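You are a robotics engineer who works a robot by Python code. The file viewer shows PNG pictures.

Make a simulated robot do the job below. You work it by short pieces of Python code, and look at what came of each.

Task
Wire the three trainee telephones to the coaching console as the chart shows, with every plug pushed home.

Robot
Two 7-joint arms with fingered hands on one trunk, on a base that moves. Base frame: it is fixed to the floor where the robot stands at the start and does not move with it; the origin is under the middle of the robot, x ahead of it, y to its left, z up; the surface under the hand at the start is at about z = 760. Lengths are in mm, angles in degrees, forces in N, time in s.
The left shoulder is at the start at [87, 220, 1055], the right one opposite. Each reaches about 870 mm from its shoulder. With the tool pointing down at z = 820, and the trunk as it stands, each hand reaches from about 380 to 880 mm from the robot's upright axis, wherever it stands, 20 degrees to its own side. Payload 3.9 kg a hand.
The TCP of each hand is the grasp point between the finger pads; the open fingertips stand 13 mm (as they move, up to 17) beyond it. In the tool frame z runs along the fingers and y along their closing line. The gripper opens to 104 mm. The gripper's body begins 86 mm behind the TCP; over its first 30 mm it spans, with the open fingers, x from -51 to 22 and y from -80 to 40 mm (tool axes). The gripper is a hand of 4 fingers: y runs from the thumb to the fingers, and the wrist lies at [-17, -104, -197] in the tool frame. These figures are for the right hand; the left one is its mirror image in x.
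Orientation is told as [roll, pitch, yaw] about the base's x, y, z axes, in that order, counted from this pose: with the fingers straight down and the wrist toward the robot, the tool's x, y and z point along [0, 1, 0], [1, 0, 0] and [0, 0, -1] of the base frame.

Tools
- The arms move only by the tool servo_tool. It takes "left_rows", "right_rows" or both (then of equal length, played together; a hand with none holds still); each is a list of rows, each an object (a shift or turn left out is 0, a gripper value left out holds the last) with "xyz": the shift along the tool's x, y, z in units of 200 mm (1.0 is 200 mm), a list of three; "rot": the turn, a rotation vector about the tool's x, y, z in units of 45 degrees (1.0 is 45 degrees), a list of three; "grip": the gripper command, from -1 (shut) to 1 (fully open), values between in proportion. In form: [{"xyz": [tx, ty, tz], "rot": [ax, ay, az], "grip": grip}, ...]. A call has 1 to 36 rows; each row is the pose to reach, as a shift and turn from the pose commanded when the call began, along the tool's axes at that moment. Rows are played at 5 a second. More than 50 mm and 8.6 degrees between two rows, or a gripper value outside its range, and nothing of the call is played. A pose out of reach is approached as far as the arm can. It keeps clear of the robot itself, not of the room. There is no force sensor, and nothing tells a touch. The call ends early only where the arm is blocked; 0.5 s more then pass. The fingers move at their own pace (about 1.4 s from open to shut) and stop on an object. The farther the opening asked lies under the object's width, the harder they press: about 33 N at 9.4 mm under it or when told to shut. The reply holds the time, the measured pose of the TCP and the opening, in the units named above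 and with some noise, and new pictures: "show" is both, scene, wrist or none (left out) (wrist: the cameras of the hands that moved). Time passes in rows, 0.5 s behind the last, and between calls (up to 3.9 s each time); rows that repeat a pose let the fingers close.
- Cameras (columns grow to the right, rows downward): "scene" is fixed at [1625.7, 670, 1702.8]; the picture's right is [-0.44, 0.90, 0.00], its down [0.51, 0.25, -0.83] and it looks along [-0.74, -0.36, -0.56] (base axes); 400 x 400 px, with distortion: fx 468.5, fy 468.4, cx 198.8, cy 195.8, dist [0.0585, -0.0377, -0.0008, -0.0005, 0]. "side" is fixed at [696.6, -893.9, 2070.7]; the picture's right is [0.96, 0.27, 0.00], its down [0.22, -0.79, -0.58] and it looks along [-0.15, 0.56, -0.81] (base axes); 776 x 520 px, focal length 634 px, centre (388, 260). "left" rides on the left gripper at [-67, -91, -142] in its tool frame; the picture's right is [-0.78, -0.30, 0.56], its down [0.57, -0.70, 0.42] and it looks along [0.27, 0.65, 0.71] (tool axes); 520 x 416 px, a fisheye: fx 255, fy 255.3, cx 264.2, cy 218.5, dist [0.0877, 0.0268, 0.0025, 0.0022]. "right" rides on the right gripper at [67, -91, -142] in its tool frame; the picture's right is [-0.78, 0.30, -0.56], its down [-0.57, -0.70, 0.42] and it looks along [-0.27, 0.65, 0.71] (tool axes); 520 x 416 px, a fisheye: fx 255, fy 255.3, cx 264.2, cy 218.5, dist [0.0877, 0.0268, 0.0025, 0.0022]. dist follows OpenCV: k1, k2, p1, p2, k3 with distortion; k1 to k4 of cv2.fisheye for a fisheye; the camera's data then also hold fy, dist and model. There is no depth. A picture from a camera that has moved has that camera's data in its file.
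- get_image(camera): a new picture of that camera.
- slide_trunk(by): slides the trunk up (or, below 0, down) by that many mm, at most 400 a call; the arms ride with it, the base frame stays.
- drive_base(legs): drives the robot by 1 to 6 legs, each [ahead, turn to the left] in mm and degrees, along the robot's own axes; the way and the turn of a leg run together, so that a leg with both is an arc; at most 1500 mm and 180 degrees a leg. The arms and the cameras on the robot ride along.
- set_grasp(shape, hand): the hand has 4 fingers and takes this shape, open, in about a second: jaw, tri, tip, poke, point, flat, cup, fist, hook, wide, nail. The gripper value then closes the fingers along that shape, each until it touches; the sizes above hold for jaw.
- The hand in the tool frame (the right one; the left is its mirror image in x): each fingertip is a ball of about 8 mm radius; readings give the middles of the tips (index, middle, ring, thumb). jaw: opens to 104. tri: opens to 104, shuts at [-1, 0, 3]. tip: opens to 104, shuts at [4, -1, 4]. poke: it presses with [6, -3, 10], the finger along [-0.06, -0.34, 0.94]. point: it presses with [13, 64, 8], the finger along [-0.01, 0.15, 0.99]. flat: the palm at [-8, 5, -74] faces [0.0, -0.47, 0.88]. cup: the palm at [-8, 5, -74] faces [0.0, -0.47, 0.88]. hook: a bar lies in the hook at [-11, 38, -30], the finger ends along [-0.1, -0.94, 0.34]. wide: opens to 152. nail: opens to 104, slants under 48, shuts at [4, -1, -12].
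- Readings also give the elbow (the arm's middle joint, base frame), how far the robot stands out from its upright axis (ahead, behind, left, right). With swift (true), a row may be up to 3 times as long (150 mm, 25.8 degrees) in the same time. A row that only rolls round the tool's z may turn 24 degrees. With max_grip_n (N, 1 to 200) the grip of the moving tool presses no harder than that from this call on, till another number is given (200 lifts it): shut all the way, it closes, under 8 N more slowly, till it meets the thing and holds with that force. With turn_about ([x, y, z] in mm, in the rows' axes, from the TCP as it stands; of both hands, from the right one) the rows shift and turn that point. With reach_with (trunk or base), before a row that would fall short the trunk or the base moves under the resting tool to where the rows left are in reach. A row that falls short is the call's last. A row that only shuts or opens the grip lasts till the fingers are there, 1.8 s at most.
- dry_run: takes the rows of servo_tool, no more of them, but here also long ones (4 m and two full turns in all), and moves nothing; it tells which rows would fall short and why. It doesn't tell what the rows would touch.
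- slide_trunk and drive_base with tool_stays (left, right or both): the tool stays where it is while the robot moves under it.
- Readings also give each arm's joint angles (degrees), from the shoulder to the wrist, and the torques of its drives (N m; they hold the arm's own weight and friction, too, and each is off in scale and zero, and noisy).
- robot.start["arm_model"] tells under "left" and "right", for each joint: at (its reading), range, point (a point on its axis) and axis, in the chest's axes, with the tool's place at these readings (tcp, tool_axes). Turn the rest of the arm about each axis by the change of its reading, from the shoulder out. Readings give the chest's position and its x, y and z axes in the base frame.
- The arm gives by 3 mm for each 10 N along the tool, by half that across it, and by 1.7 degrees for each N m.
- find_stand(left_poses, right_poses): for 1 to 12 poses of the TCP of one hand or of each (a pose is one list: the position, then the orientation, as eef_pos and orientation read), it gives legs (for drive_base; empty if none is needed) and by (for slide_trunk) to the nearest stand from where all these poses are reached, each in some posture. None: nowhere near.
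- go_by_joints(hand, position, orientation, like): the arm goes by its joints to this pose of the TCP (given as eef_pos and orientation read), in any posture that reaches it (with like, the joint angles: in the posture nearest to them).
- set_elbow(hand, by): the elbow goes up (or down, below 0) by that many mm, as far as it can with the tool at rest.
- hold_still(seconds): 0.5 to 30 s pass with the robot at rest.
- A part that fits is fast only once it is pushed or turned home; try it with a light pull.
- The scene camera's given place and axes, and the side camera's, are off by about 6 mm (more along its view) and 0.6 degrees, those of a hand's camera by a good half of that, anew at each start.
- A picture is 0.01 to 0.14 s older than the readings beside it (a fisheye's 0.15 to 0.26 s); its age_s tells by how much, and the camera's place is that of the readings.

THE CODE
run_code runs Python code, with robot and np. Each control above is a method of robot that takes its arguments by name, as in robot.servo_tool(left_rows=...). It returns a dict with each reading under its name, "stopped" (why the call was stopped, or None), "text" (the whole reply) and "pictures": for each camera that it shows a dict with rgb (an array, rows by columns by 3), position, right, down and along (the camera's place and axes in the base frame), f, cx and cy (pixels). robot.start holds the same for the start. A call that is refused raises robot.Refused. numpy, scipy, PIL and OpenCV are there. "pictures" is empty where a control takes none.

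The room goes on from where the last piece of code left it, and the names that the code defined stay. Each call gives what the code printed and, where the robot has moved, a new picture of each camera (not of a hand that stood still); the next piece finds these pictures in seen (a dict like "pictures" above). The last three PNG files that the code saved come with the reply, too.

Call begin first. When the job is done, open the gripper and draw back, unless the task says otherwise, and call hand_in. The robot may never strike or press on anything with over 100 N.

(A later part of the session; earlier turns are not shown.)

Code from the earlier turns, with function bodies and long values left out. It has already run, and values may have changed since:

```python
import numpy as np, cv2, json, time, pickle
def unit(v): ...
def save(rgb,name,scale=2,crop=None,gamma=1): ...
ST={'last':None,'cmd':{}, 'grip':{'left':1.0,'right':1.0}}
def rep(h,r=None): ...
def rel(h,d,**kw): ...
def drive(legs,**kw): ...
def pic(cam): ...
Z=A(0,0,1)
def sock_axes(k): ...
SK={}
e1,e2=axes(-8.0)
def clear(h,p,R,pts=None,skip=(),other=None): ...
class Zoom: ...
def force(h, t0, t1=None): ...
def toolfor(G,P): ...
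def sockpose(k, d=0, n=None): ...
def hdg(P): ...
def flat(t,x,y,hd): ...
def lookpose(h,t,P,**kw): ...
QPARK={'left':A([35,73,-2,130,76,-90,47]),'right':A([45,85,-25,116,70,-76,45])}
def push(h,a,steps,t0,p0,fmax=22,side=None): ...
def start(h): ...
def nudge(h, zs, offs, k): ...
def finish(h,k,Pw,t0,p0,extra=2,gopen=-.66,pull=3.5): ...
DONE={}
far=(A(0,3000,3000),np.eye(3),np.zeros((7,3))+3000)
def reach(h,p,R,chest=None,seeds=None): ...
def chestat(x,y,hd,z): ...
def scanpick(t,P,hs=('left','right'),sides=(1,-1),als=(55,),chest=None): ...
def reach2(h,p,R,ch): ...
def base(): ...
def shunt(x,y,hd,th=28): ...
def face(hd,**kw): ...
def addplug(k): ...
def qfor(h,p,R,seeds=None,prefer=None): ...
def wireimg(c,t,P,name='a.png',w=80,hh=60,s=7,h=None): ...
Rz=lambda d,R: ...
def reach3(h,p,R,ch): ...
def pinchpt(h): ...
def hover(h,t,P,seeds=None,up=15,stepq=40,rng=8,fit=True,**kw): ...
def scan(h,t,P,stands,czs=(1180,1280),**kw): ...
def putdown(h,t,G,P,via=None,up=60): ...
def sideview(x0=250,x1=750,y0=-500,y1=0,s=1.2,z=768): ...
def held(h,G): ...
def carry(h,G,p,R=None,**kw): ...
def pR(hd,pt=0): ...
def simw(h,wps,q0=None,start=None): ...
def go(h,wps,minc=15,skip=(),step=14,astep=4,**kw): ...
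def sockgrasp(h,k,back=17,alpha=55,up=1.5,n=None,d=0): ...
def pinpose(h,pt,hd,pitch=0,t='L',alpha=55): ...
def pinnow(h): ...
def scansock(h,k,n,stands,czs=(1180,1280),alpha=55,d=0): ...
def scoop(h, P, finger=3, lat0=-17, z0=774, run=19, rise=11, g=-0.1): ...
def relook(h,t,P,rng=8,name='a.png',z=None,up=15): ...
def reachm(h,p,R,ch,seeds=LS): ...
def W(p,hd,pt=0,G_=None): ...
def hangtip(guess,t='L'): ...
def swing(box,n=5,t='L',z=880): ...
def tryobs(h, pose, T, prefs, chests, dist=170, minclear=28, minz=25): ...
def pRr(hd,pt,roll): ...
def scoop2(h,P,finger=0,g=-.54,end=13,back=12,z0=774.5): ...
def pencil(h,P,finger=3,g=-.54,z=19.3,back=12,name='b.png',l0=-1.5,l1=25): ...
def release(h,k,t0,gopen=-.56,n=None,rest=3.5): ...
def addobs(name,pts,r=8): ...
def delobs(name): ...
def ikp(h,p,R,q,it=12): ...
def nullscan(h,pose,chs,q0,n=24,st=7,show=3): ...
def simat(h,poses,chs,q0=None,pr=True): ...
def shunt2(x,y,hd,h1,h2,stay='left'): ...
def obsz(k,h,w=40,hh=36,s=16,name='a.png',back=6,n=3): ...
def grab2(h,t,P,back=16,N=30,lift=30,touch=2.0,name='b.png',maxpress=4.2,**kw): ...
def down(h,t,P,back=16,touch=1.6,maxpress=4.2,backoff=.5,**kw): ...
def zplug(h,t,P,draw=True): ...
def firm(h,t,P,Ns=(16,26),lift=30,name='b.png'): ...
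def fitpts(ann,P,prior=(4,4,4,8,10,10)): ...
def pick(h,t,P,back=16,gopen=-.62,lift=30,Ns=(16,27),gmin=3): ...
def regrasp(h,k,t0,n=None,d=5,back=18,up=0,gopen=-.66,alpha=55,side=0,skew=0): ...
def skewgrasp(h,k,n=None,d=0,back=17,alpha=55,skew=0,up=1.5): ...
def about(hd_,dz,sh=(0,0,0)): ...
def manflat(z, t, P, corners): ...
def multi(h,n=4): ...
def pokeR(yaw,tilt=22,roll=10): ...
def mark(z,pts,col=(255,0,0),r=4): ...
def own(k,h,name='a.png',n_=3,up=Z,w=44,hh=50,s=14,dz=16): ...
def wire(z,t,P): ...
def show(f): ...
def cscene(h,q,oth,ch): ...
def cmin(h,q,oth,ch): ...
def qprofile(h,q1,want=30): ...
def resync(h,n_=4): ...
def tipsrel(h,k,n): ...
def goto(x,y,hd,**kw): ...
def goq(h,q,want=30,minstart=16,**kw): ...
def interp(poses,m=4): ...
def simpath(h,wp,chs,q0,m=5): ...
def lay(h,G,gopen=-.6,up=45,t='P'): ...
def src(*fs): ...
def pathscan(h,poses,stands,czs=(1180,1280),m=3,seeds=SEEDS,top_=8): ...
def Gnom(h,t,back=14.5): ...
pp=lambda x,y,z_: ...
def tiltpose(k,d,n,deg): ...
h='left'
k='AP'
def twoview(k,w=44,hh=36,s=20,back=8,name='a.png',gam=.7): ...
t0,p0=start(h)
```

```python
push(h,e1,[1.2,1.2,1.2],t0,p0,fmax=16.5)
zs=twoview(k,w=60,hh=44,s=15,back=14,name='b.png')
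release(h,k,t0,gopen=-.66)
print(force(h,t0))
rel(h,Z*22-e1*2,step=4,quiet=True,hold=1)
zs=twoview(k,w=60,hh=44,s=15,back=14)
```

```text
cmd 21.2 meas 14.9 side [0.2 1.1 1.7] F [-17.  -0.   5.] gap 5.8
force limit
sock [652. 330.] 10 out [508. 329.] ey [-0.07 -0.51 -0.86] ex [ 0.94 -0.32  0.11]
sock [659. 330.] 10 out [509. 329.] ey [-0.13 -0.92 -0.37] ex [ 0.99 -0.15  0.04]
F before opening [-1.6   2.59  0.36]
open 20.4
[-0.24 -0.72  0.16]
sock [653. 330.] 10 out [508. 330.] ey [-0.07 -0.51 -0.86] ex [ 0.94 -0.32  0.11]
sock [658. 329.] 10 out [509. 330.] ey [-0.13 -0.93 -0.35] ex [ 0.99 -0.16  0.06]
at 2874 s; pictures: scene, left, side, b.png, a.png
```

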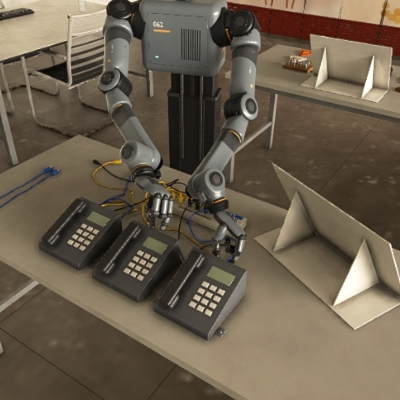

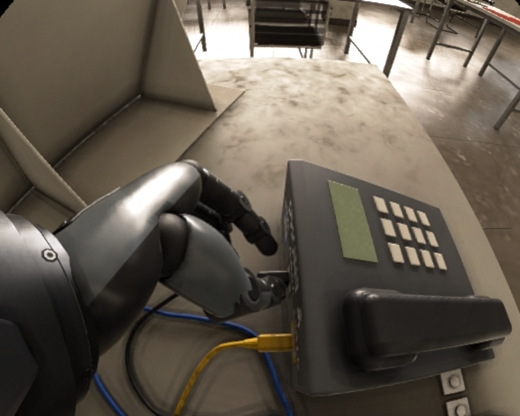

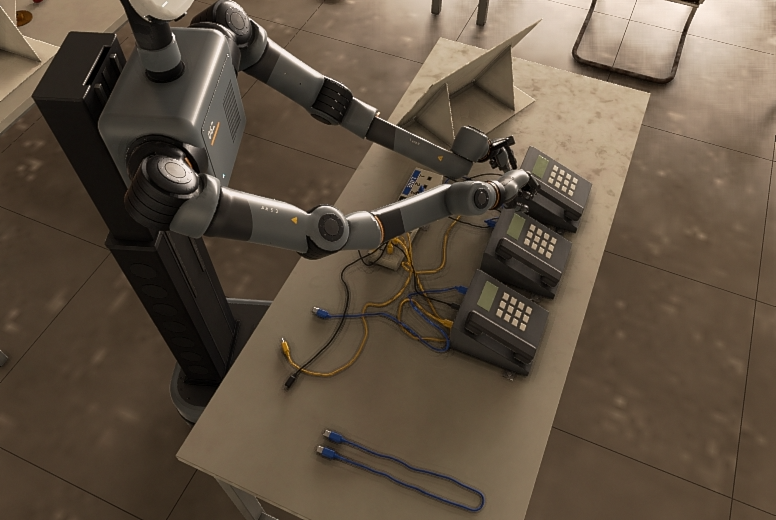

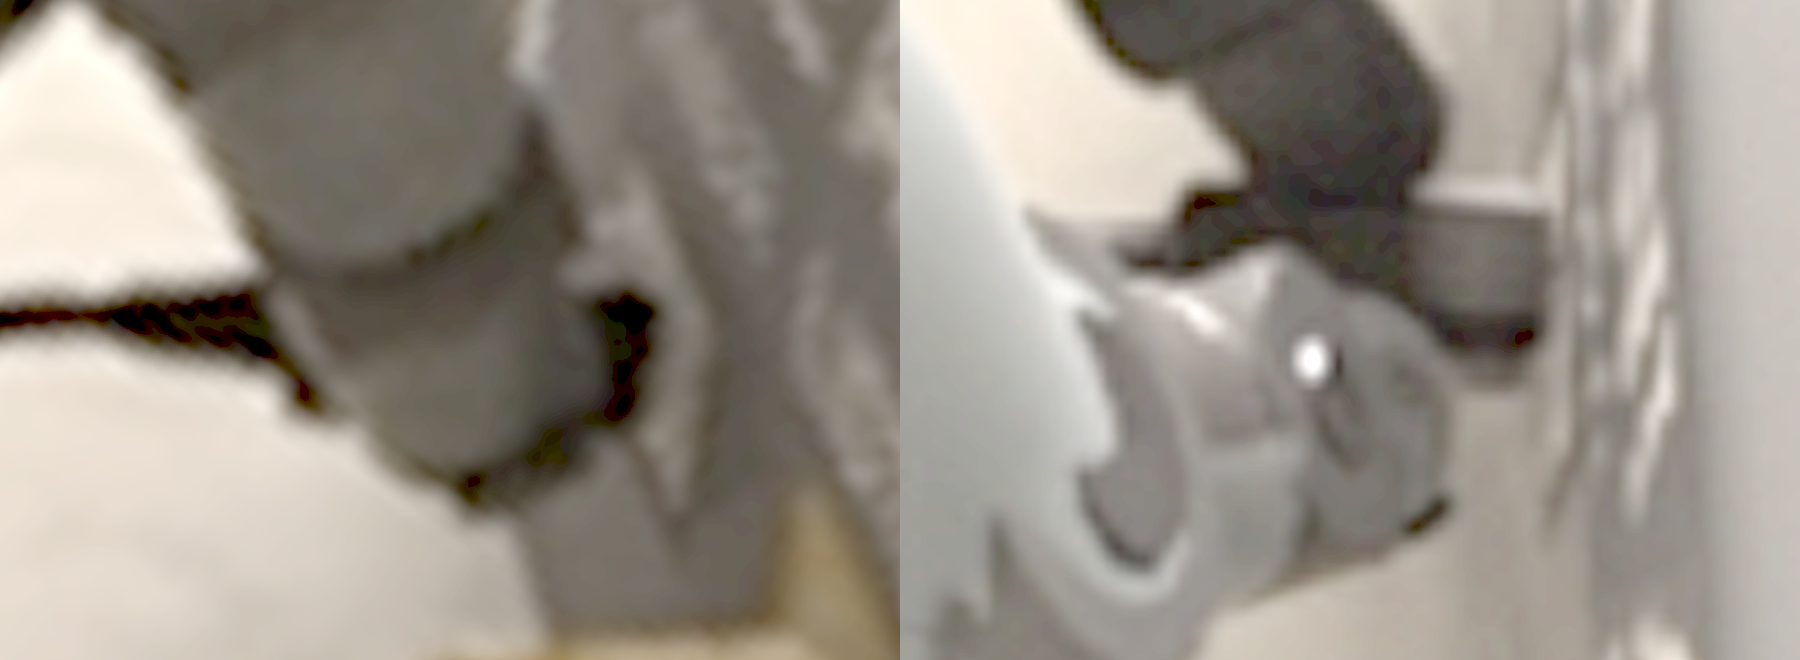

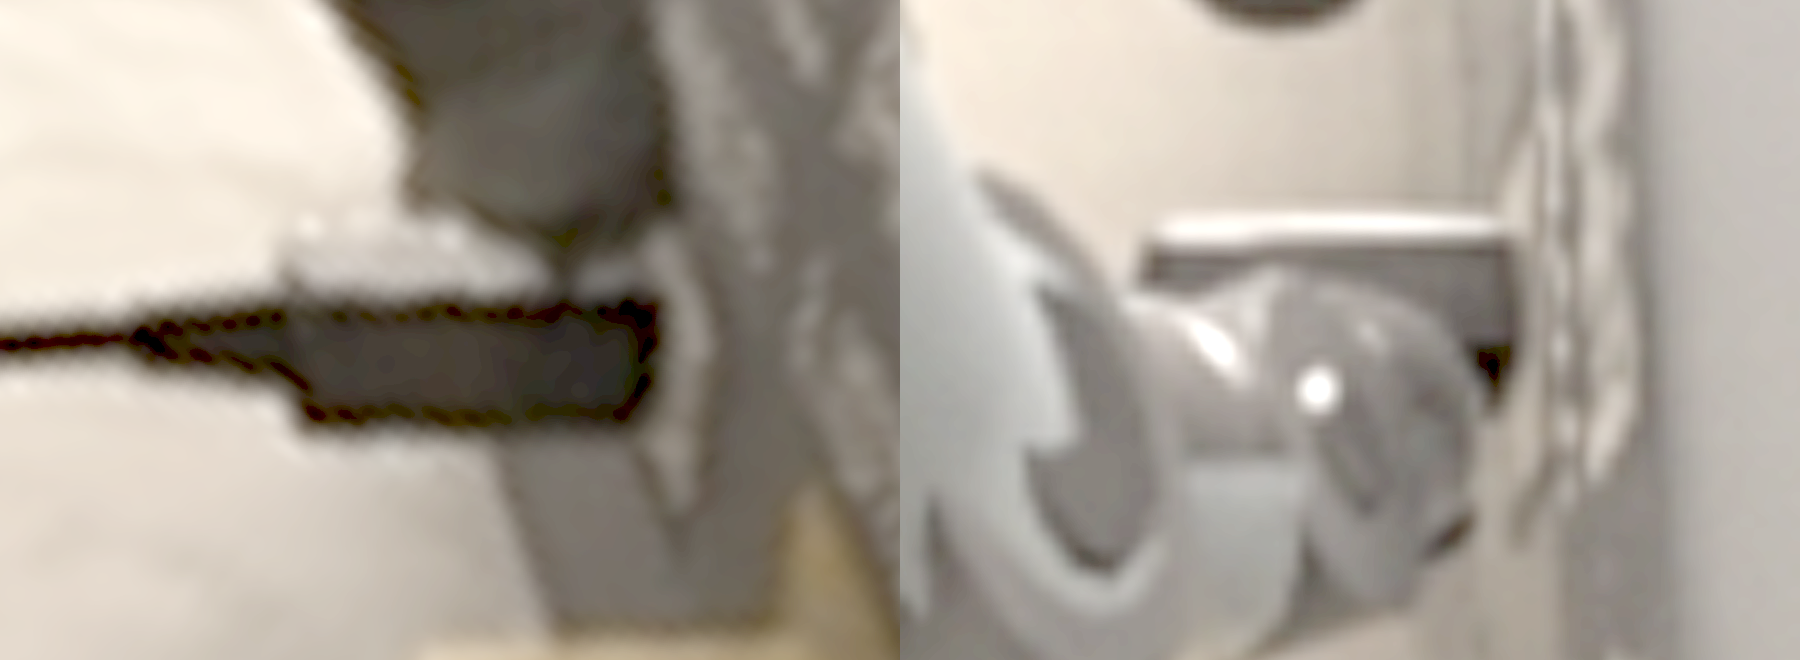

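```python
DONE['AP']='K2b'; addplug('AP')
pl,Rl=ST['cmd']['left']; pr_,Rr_=ST['cmd']['right']
go('right',[(pr_+Z*120,Rr_)],minc=22)
go('left',[(pl-e1*20+Z*20,Rl),(pl-e1*35+Z*150-e2*30,Rl)],minc=-5,skip=('plugAP',))
goq('right',QPARK['right']); goq('left',QPARK['left'])
h='left'; t='P'; k='BP'; Rs=sockpose(k)[1]
Gn=Gnom(h,t); P=flat(t,326,-400,-103)
print({a:v for a,v in clear(h,*toolfor(Gn,sockpose(k,0)),other=far).items() if v[0]<45})
r1=pathscan(h,[lookpose(h,t,P),toolfor(Gn,P),W((340,-380,950),-95,10,Gn)],[(x,y,hd) for x in (-140,-60) for y in (-300,-200,-100) for hd in (-45,-25,-5)],czs=(1280,),m=1,top_=8)
r2=pathscan(h,[toolfor(Gn,(SK[k]-e1*80+Z*120,Rs)),toolfor(Gn,sockpose(k,40)),toolfor(Gn,sockpose(k,0))],[(x,y,hd) for x in (-60,0) for y in (-250,-150) for hd in (-40,-20,-5)],czs=(1280,),m=1,top_=10)
```

```text
sim right err 0 margin 30 [ 66.  17. -66.  62.  25. -24.  13.] {}
right t 2876.1 pos [ 752.9  136.  1037.6] rpy [-33.2 -21.   77.3] gap 14.0 err [-0.49 -0.08 -0.93] [-0.01 -0.12  0.08] 
   q [ 63.9  15.4 -62.9  61.4  25.  -25.2   8.9] elbow [ 418.8 -281.4 1168.4] stopped None
sim left err 0 margin 29 [ 30.  20. -19.  82. -10. -86. 122.] {'phoneA': (28, 'hand5'), 'plugAY': (29, 'hand5'), 'plugAP': (28, 'hand0')}
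left t 2879.1 pos [660.4 292.2 974.1] rpy [-34.1   8.   98. ] gap 20.4 err [ 1.01 -0.91 -1.03] [-0.02 -0.01 -0.04] 
   q [ 30.3  20.2 -19.4  81.5  -9.7 -86.  121.7] elbow [ 213.2  208.  1052.4] stopped None
goq guard start 53 goal 318 worst 53 z 1039/1228 min 1039
goq vias 0 clear 30
right t 2883.3 pos [ 679.3 -333.6 1226.9] rpy [-0.2 -3.6  8.9] gap 14.0 err [-0.51  0.53 -0.04] [0.05 0.21 0.06] 
   q [ 43.8  83.6 -23.7 115.8  69.  -76.7  44.5] elbow [ 312.5 -578.7 1290.2] stopped None
right clear {}
goq guard start 66 goal 78 worst 32 z 974/1260 min 974
goq vias 1 clear 30
left t 2888.7 pos [ 489.3  201.1 1253.8] rpy [-7.2 -2.8  4.3] gap 20.4 err [ 0.43 -0.27 -0.53] [-0.09 -0.09 -0.  ] 
   q [ 35.   83.7  -5.4 130.4  81.8 -80.6  48.6] elbow [  96.9  385.4 1278.3] stopped None
left clear {}
{'phoneB': (4, 'hand5'), 'hsB': (25, 'hand6'), 'plugKY2': (33, 'hand16'), 'plugKY1': (33, 'hand16'), 'plugBL': (5, 'hand1'), 'plugKY3': (33, 'hand16'), 'archB': (23, 'hand13'), 'plugKP3': (33, 'hand16'), 'plugKP2': (33, 'hand16'), 'plugKP1': (44, 'hand15')}
(34, (-140, -100, -25), 1280, [16, 24, -58, 92, -10, -53, 115], [15, 19, -49, 110, -9, -68, 114])
(33, (-140, -200, -5), 1280, [24, 23, -69, 92, -2, -47, 106], [20, 19, -57, 110, 0, -63, 105])
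(28, (-60, -100, -25), 1280, [8, 21, -62, 98, -20, -59, 118], [7, 15, -56, 116, -21, -73, 117])
(24, (-60, -200, -5), 1280, [12, 24, -70, 101, -13, -52, 107], [9, 18, -63, 119, -11, -67, 106])
(23, (-60, -100, -5), 1280, [27, 10, -80, 85, -11, -55, 120], [23, 6, -70, 103, -11, -70, 118])
(21, (-140, -300, -5), 1280, [12, 35, -58, 103, 3, -42, 94], [9, 32, -47, 123, 7, -59, 96])
(21, (-140, -100, -5), 1280, [37, 10, -79, 75, 0, -47, 119], [33, 8, -65, 94, -1, -63, 116])
(20, (-140, -300, -5), 1280, [18, 40, -66, 103, 2, -41, 104], [20, 44, -58, 123, 8, -55, 113])
(35, (-60, -150, -20), 1280, [74, 81, -103, 97, -128, 73, 0], [63, 55, -104, 57, -124, 59, -6])
(34, (-60, -250, -20), 1280, [66, 93, -99, 95, -130, 63, -8], [59, 63, -103, 55, -123, 49, -12])
(34, (-60, -150, -40), 1280, [50, 109, -93, 108, -128, 65, 6], [51, 81, -104, 72, -123, 53, 5])
(34, (0, -150, -5), 1280, [84, 63, -109, 98, -127, 76, 4], [70, 39, -106, 59, -127, 63, -4])
(33, (-60, -250, -40), 1280, [-17, 15, 36, 107, -15, -81, 118], [-8, 28, 22, 72, -13, -65, 137])
(33, (-60, -250, -5), 1280, [78, 69, -104, 84, -127, 65, -12], [64, 39, -101, 36, -122, 50, -24])
(32, (-60, -150, -5), 1280, [82, 57, -106, 84, -124, 73, -4], [67, 29, -101, 35, -123, 58, -19])
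(30, (-60, -250, -40), 1280, [38, 116, -91, 102, -127, 49, 1], [44, 86, -104, 66, -121, 40, -1])
(30, (-60, -250, -20), 1280, [0, 18, 13, 98, -20, -84, 121], [14, 25, 0, 60, -18, -65, 139])
(30, (0, -250, -5), 1280, [78, 77, -106, 99, -132, 68, -5], [67, 50, -106, 60, -128, 55, -9])
at 2889 s; pictures: scene, right, left, side
```

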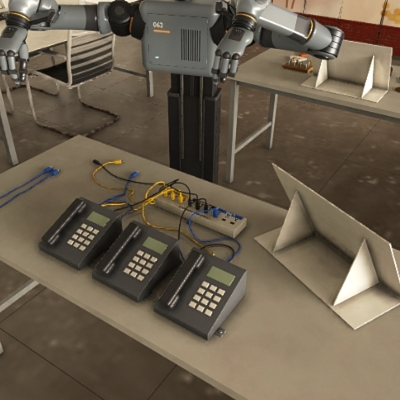

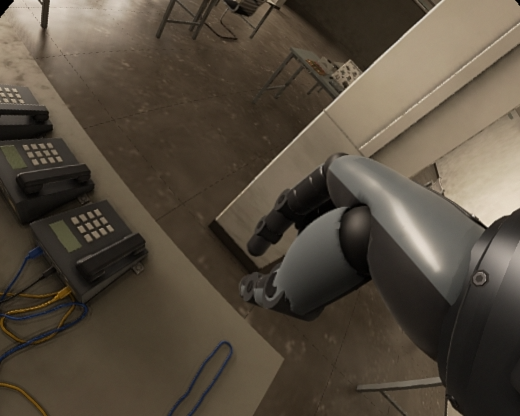

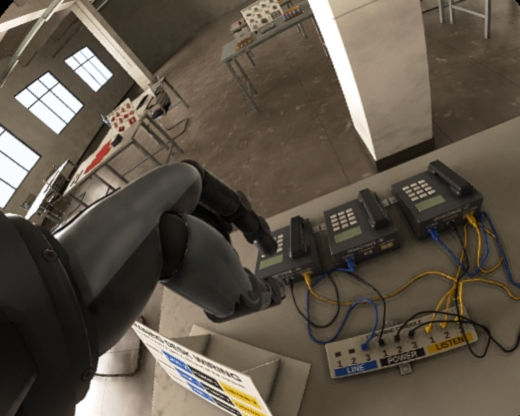

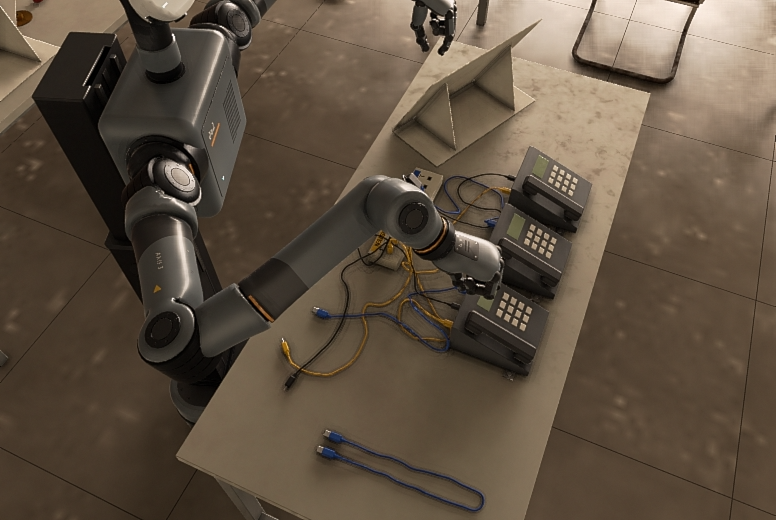

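```python
drive([[-130,0]]); face(-18); print(base())
pk,Rk=lookpose(h,t,P)
q=qfor(h,pk+Z*60,Rk,seeds=[[16,24,-60,95,-10,-53,115]])
goq(h,q)
go(h,[(pk+Z*12,Rk)],grip=-.62)
c=multi(h,3); z=Zoom(c,P[0]-P[1][:,0]*12,w=100,h=80,s=9.5)
save(np.hstack([z.im,wire(z,t,P)]),'a.png',scale=1,gamma=.75)
```

```text
base [-102.6, -157.4, 11.6] None
base [-102.1, -163.3, -18.2] None
[-102.1 -163.3  -18.2]
qfor [ 13.  29. -60. 111.  -7. -62. 109.] margin 33
goq guard start 175 goal 94 worst 94 z 1255/867 min 867
goq vias 0 clear 30
left t 2897.7 pos [ 340.4 -339.4  868.9] rpy [-34.2   8.    3.5] gap 20.2 err [ 0.46  0.11 -0.51] [ 0.12 -0.    0.36] 
   q [ 10.9  26.9 -57.8 111.1  -8.3 -63.1 105.8] elbow [ 139.8  108.8 1015.1] stopped None
left clear {}
sim left err 0 margin 37 [ 10.  26. -60. 103. -12. -55. 109.] {}
left t 2898.9 pos [ 338.7 -338.1  819.2] rpy [-34.2   8.    3.5] gap 22.4 err [-0.7   1.1   0.06] [0.08 0.   0.32] 
   q [  9.4  25.9 -59.3 103.  -12.  -55.3 108.8] elbow [ 129.4  104.9 1008.6] stopped None
at 2899 s; pictures: scene, right, left, side, a.png
```

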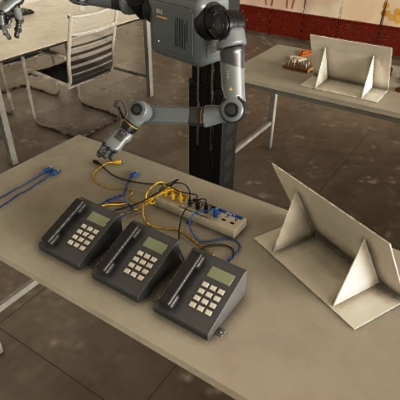

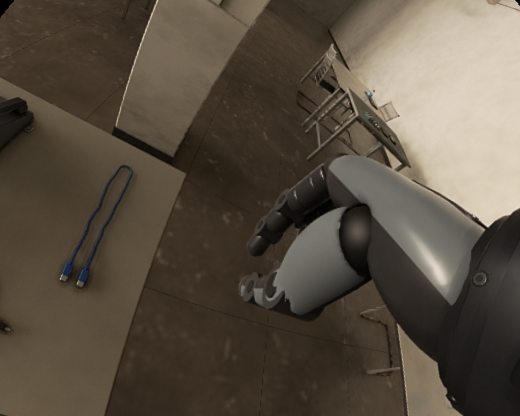

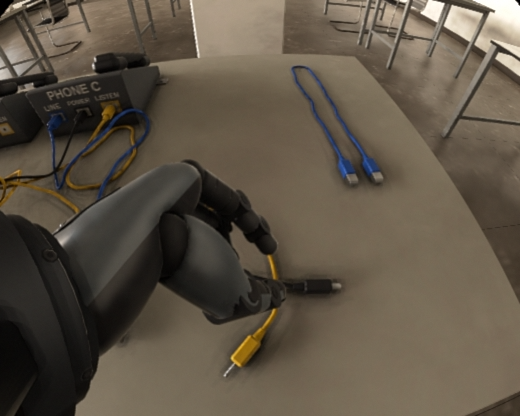

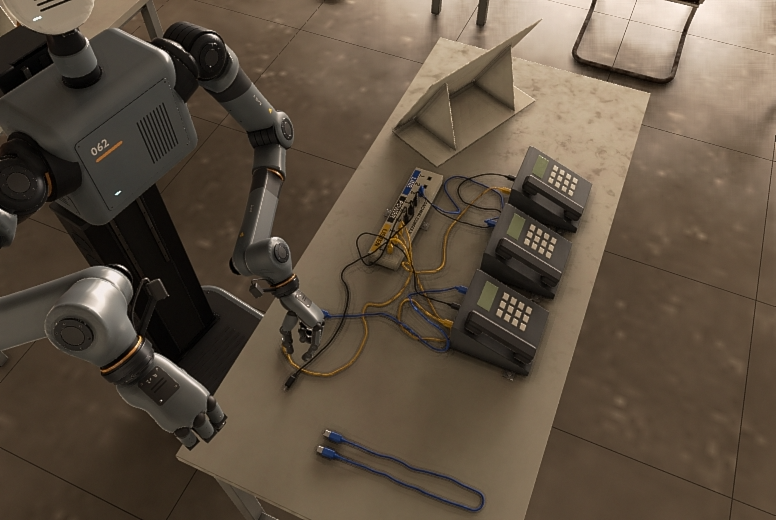

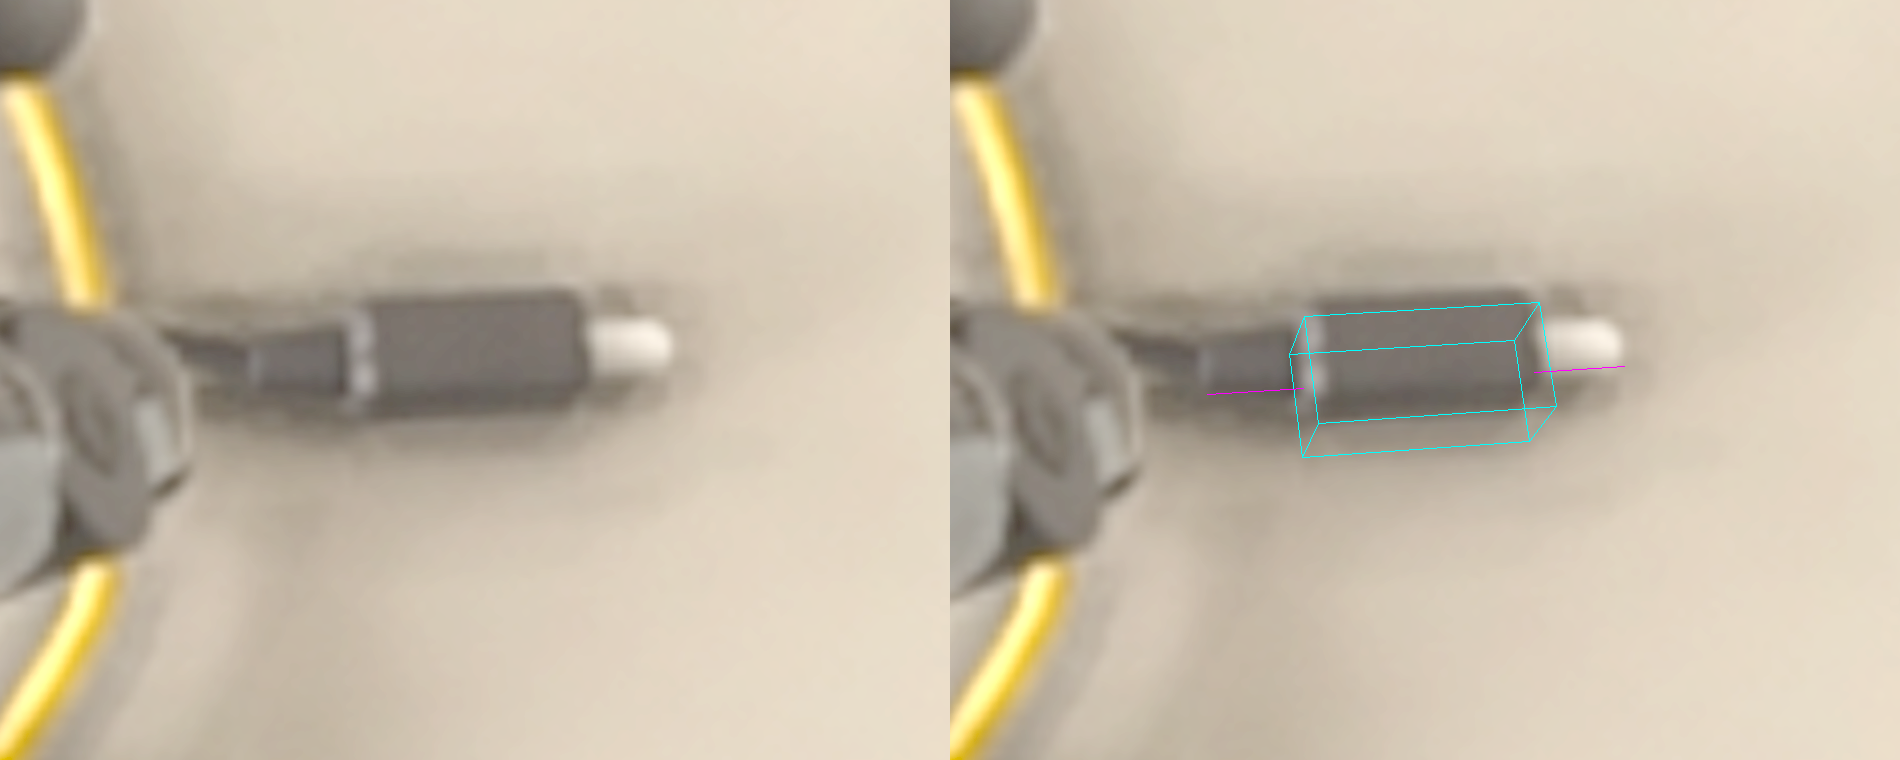

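```python
P=manflat(z,t,P,[(577,288),(348,303),(358,398),(590,383)])
rel(h,-P[1][:,0]*35+Z*5,quiet=True,hold=1)
c=multi(h,3); z=Zoom(c,P[0]-P[1][:,0]*45,w=110,h=80,s=12)
save(z.im,'a.png',scale=1,gamma=.9)
```

```text
manflat [ 328.26 -399.63 -103.  ] [ 0.2 -0.1 -0.4 -0.3 -0.2  0.2  0.4  0.1]
at 2901 s; pictures: scene, left, side, a.png
```

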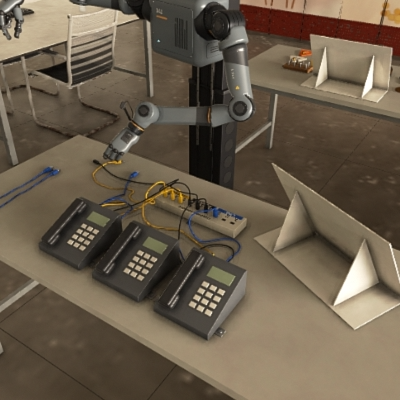

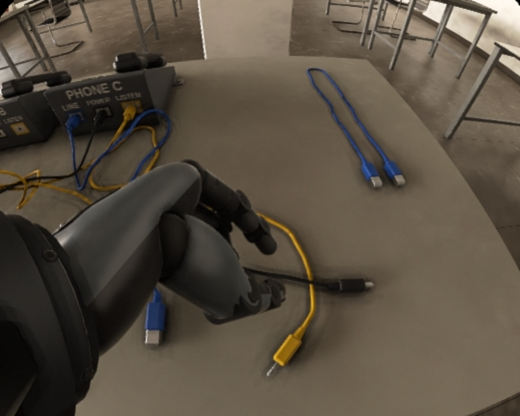

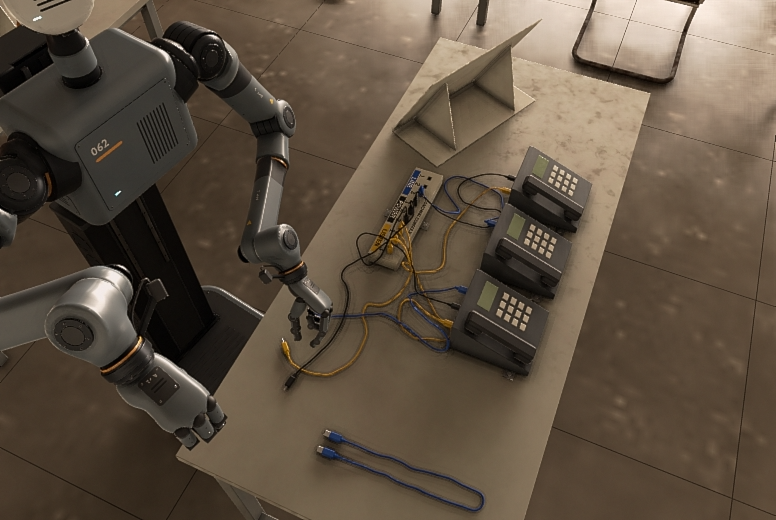

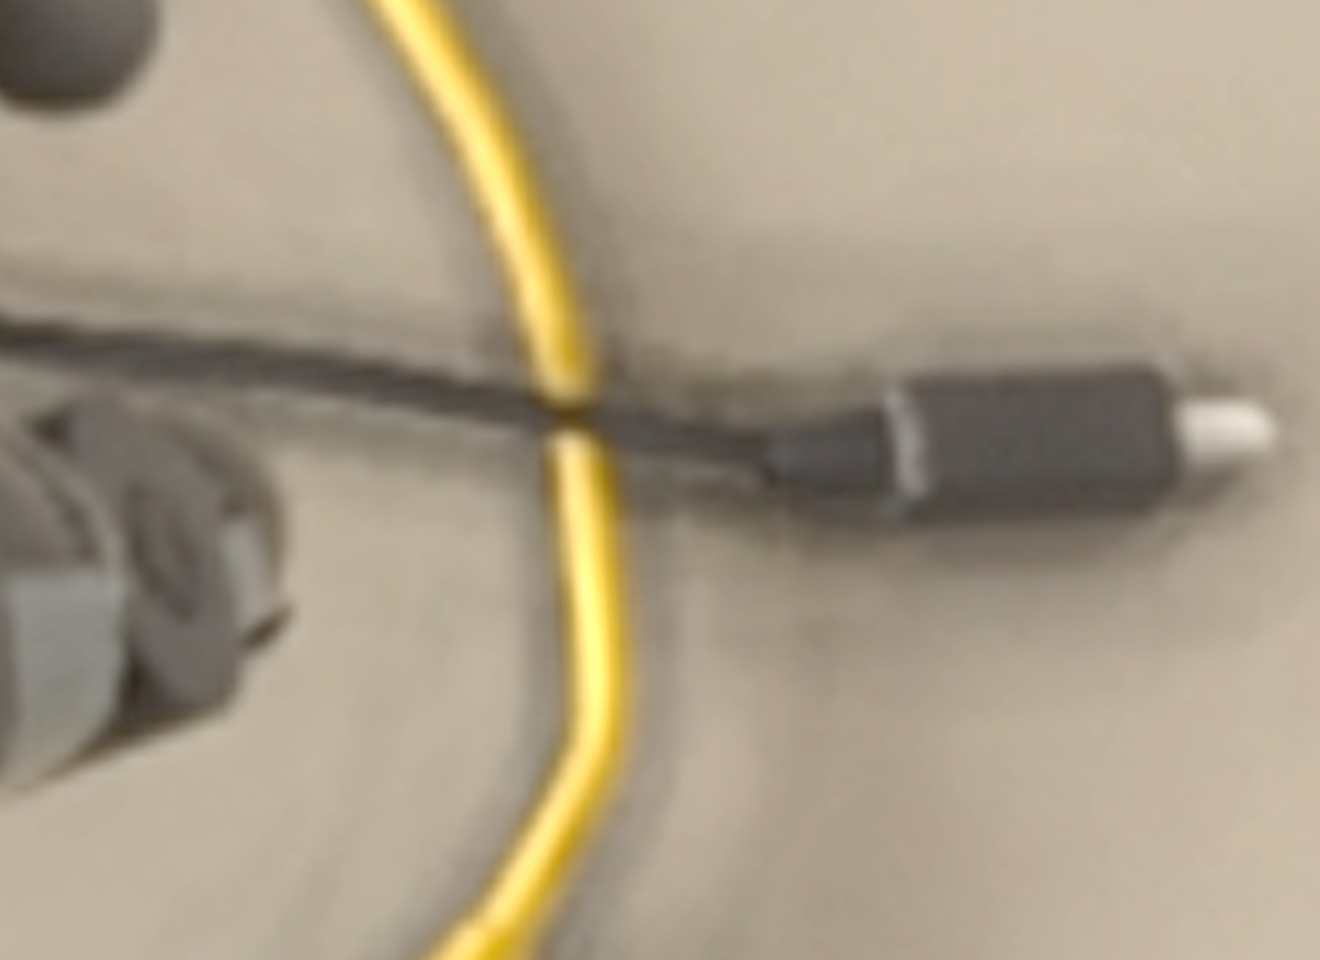

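```python
go(h,[(lookpose(h,t,P)[0]+Z*12,lookpose(h,t,P)[1])])
G=pick(h,t,P,back=14.5,gopen=-.62,Ns=(16,23))
```

```text
sim left err 0 margin 39 [ 10.  26. -59. 103. -11. -55. 109.] {}
left t 2902.1 pos [ 340.4 -340.1  819.7] rpy [-34.2   7.9   3.4] gap 22.4 err [-1.26 -1.27  0.56] [ 0.08 -0.1   0.22] 
   q [  9.5  25.6 -59.2 102.6 -11.9 -55.3 108.6] elbow [ 125.9  102.3 1009.1] stopped None
vfix d [ -8.58 -39.36 -24.67] [-0.08 -0.07 -0.19]
vfix d [ -0.47   0.23 -16.72] [0.08 0.01 0.17]
mean corr [-1.01 -0.4   0.42]
pressed 1.8 F [-0.25  0.17  2.04]
soft gap 10.2 [-0.19 -0.15  0.54]
gaps [10.1, 9.8, 9.5, 9.6] [[-5.6, 8.5, 2.7], [1.2, -12.7, 1.9]]
at 2924 s; pictures: scene, left, side, a.png, b.png
```

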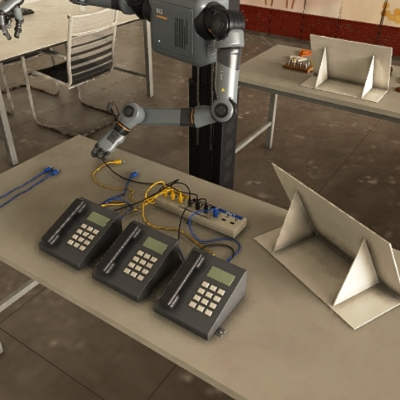

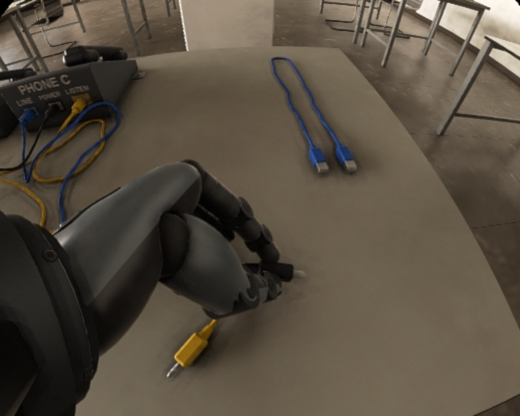

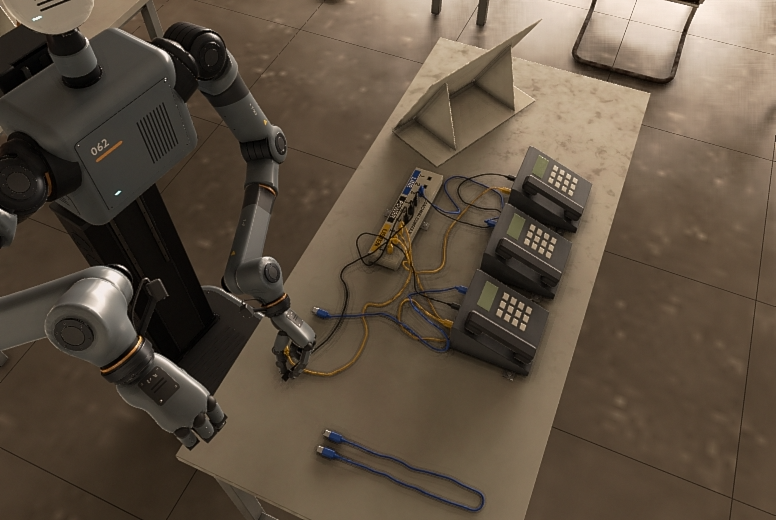

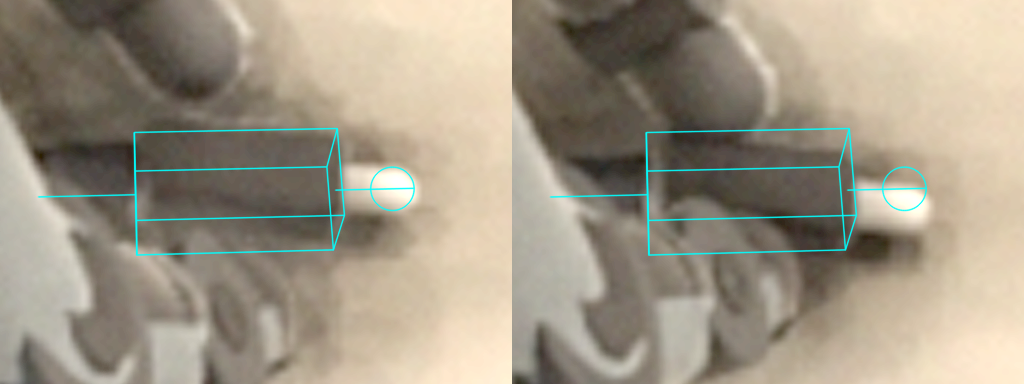

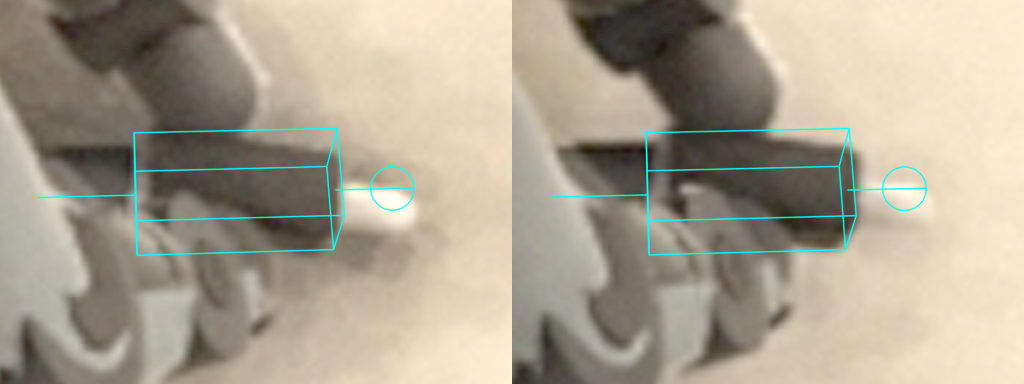

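```python
wps=[W((350,-370,900),-98,10),W((430,-260,1040),-75,28)]
go(h,wps,step=18)
drive([[70,0]],tool_stays='left'); print(base())
wps=[W((520,-110,1130),-50,40),W((590,40,1160),-28,42),W((615,150,1140),-15,38)]
bx,by,bh=base()
for hd_ in (bh,-8,2): simat(h,wps+[W((615,140,980),-8,12),toolfor(G,sockpose(k,60)),toolfor(G,sockpose(k,0))],(bx,by,hd_,1280))
```

```text
sim left err 0 margin 12 [ -4.  28. -34. 132. -11. -60. 122.] {}
left t 2928.1 pos [ 421.8 -240.7 1033.8] rpy [-62.2  14.5  25.6] gap 9.5 err [-1.81  0.36  0.47] [-0.12  0.01  0.11] 
   q [ -4.1  28.9 -34.5 131.8 -11.9 -60.4 123.3] elbow [  75.5  146.9 1014.3] stopped None
base [-31.4, -185.6, -18.2] None
[ -31.4 -185.6  -18.2]
(np.float64(-31.4), np.float64(-185.6), np.float64(-18.2), 1280) [(50, 2, 294), (0, 4, 183), (0, 14, 120), (0, 31, 127), (0, 34, 141), (0, 34, 194)] [ 13.  13.   3.  67. -31. -70. 137.]
(np.float64(-31.4), np.float64(-185.6), -8, 1280) [(0, 3, 294), (0, 11, 183), (0, 20, 120), (0, 32, 127), (0, 33, 141), (0, 30, 194)] [ 23.  11.  -9.  56. -29. -69. 141.]
(np.float64(-31.4), np.float64(-185.6), 2, 1280) [(0, 10, 294), (0, 19, 183), (0, 27, 120), (0, 32, 127), (0, 29, 141), (0, 25, 194)] [ 36.   7. -24.  42. -23. -66. 147.]
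at 2930 s; pictures: scene, right, left, side
```

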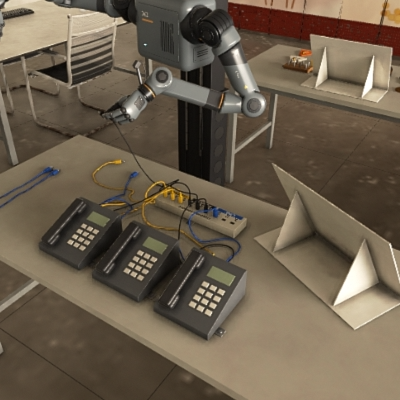

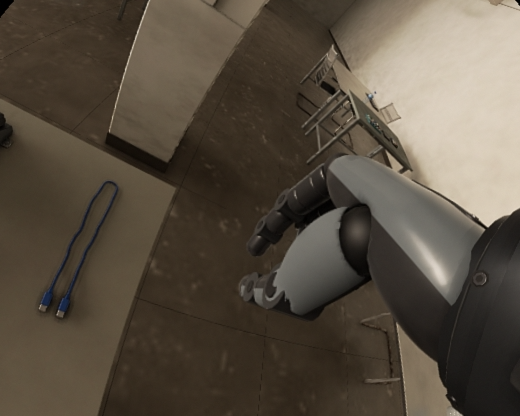

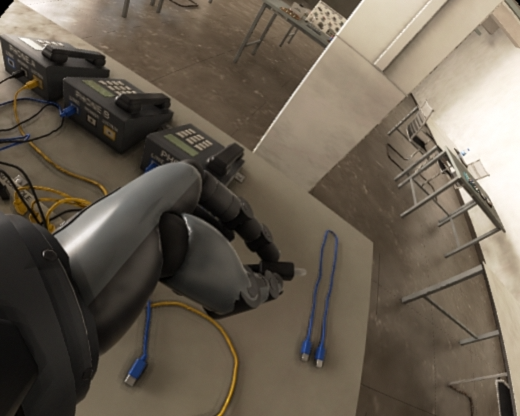

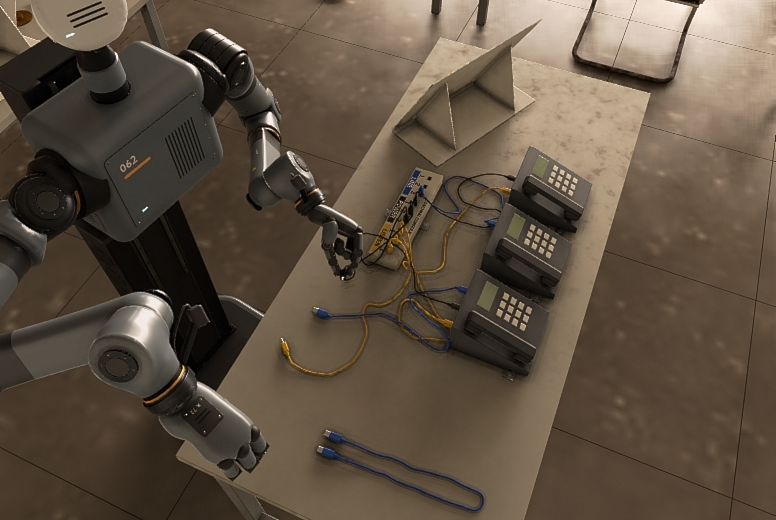

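```python
rep(h)
go(h,[W((540,-210,1070),-60,30)],step=18)
face(-3,tool_stays='left')
go(h,[W((590,-80,1130),-42,38),W((610,50,1150),-26,40),W((620,150,1130),-15,36)],step=18)
c=pic('side'); save(c['rgb'],'a.png',scale=4,crop=(320,110,580,340),gamma=.7)
c=pic('scene'); save(c['rgb'],'b.png',scale=6,crop=(120,120,290,280),gamma=.7)
```

```text
left t 2930.3 pos [ 424.6 -240.  1033. ] rpy [-62.1  14.4  25.3] gap 9.6 err [0. 0. 0.] [0. 0. 0.] 
   q [-16.8  31.5 -38.4 141.4 -20.7 -58.6 124.3] elbow [  79.3  152.8 1024.5] stopped None
sim left err 0 margin 4 [ -7.  22. -26. 133. -18. -66. 124.] {}
left t 2932.2 pos [ 529.6 -193.6 1062.4] rpy [-63.7  14.9  40. ] gap 9.6 err [ 0.55 -0.03 -0.23] [ 0.25  0.34 -0.11] 
   q [ -6.2  25.9 -26.5 133.8 -16.3 -67.  127.3] elbow [ 130.6  118.3 1008.4] stopped None
base [-34.4, -183.8, -2.5] None
sim left err 0 margin 19 [  7.  17.  -3. 118. -21. -71. 130.] {}
left t 2940.1 pos [ 600.5  153.3 1121.5] rpy [-70.3  16.   83.1] gap 10.0 err [-0.98 -0.35  0.89] [-0.24 -0.   -0.28] 
   q [  6.4  23.   -5.  118.7 -18.3 -72.5 134.7] elbow [ 114.4  144.6 1012. ] stopped None
at 2940 s; pictures: scene, right, left, side, a.png, b.png
```

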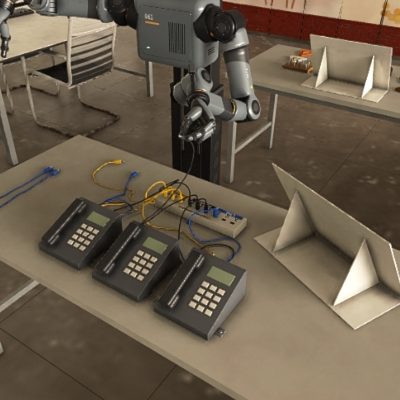

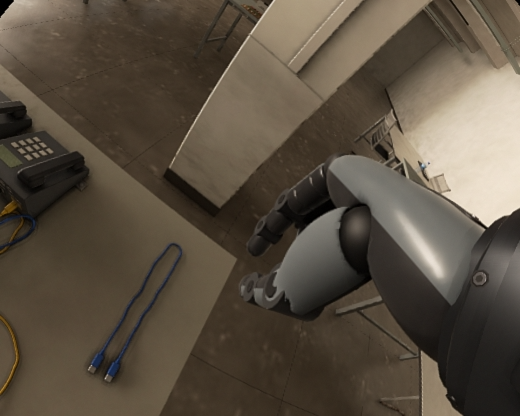

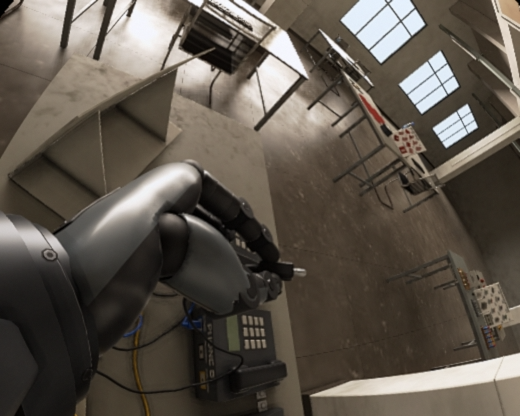

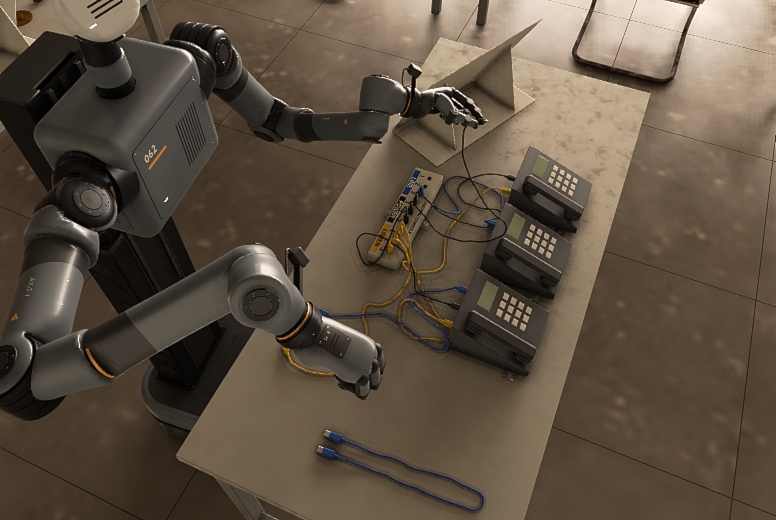

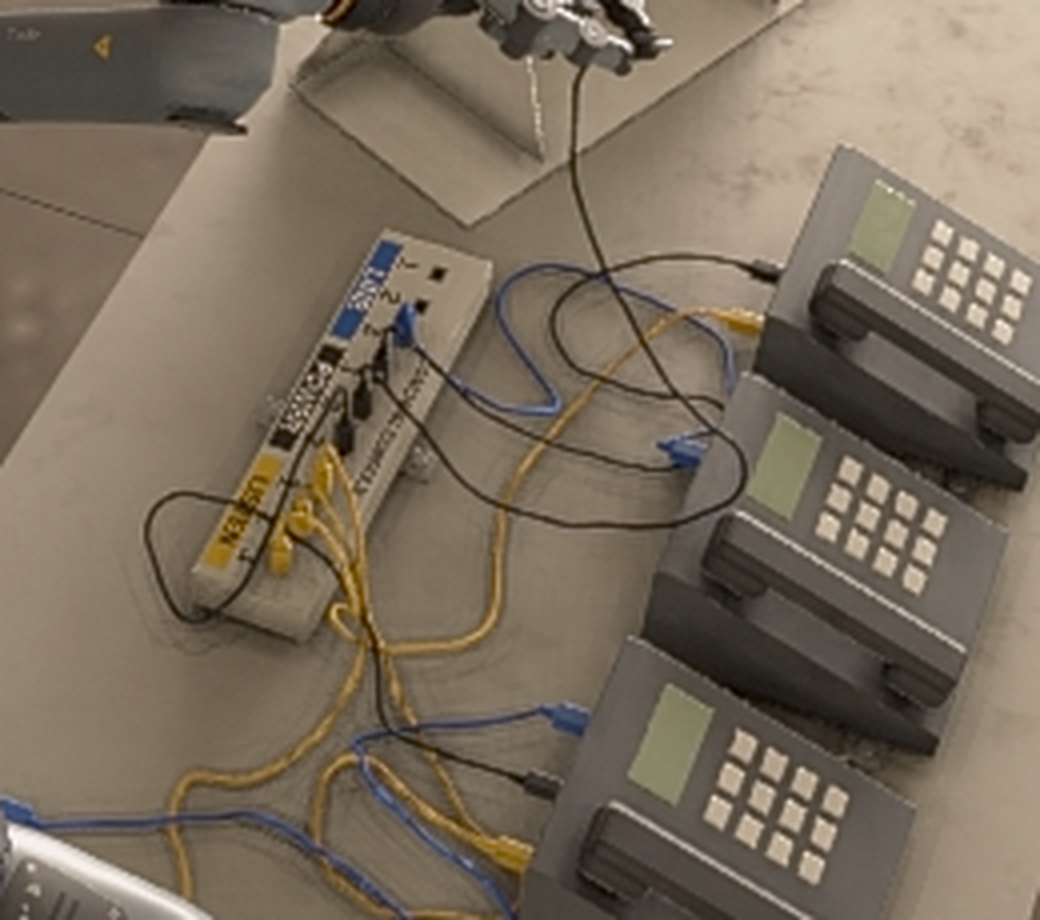

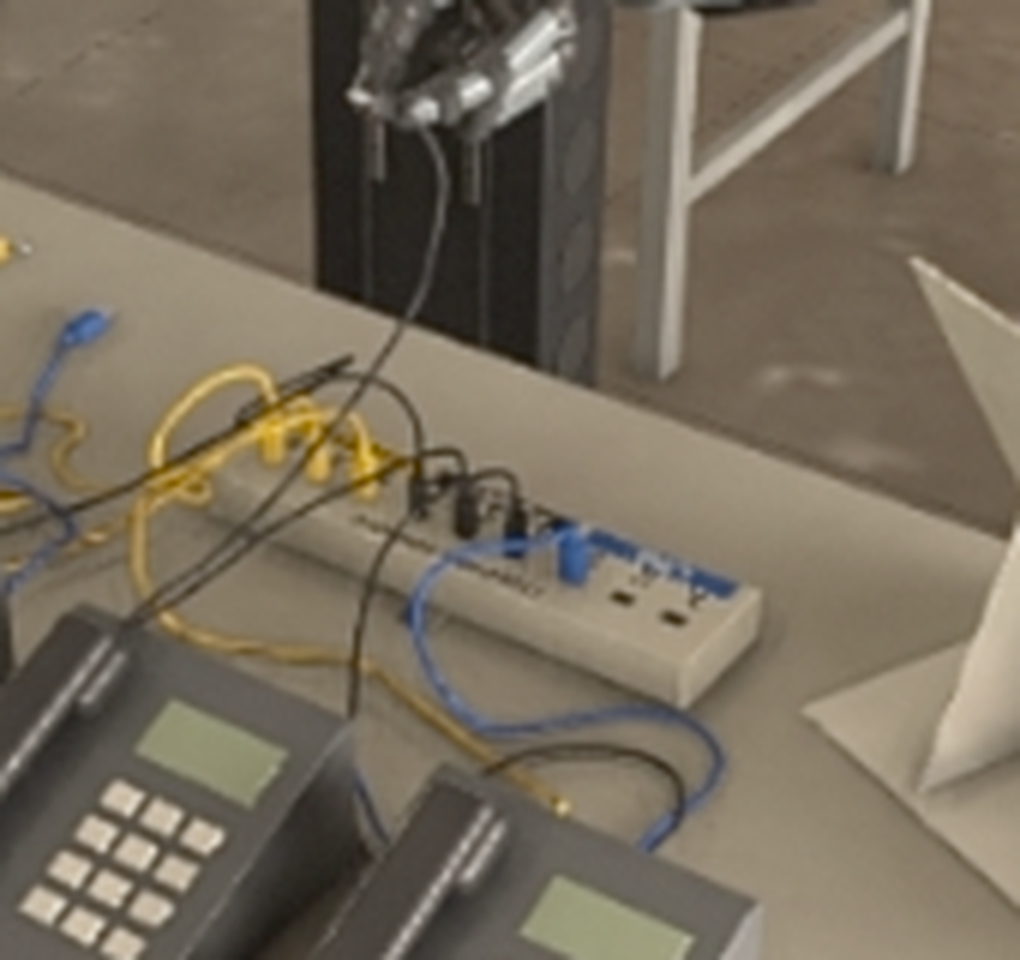

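```python
go(h,[W((545,190,1110),-12,34),W((535,175,1020),-10,22)],step=12,minc=25)
def views():
    c=pic('side'); save(c['rgb'],'a.png',scale=4,crop=(320,110,580,340),gamma=.7)
    c=pic('scene'); save(c['rgb'],'b.png',scale=5,crop=(120,120,290,280),gamma=.7)
views()
```

```text
sim left err 0 margin 15 [ -9.  15.  -5. 123. -26. -75. 129.] {}
left t 2943.8 pos [ 514.4  177.8 1016.9] rpy [-56.3  13.2  91.7] gap 10.4 err [-0.15  0.48  1.45] [ 0.08 -0.26 -0.21] 
   q [ -9.7  21.9  -7.4 123.7 -23.4 -76.4 134.1] elbow [  26.8  141.8 1005.2] stopped None
at 2944 s; pictures: scene, left, side, a.png, b.png
```

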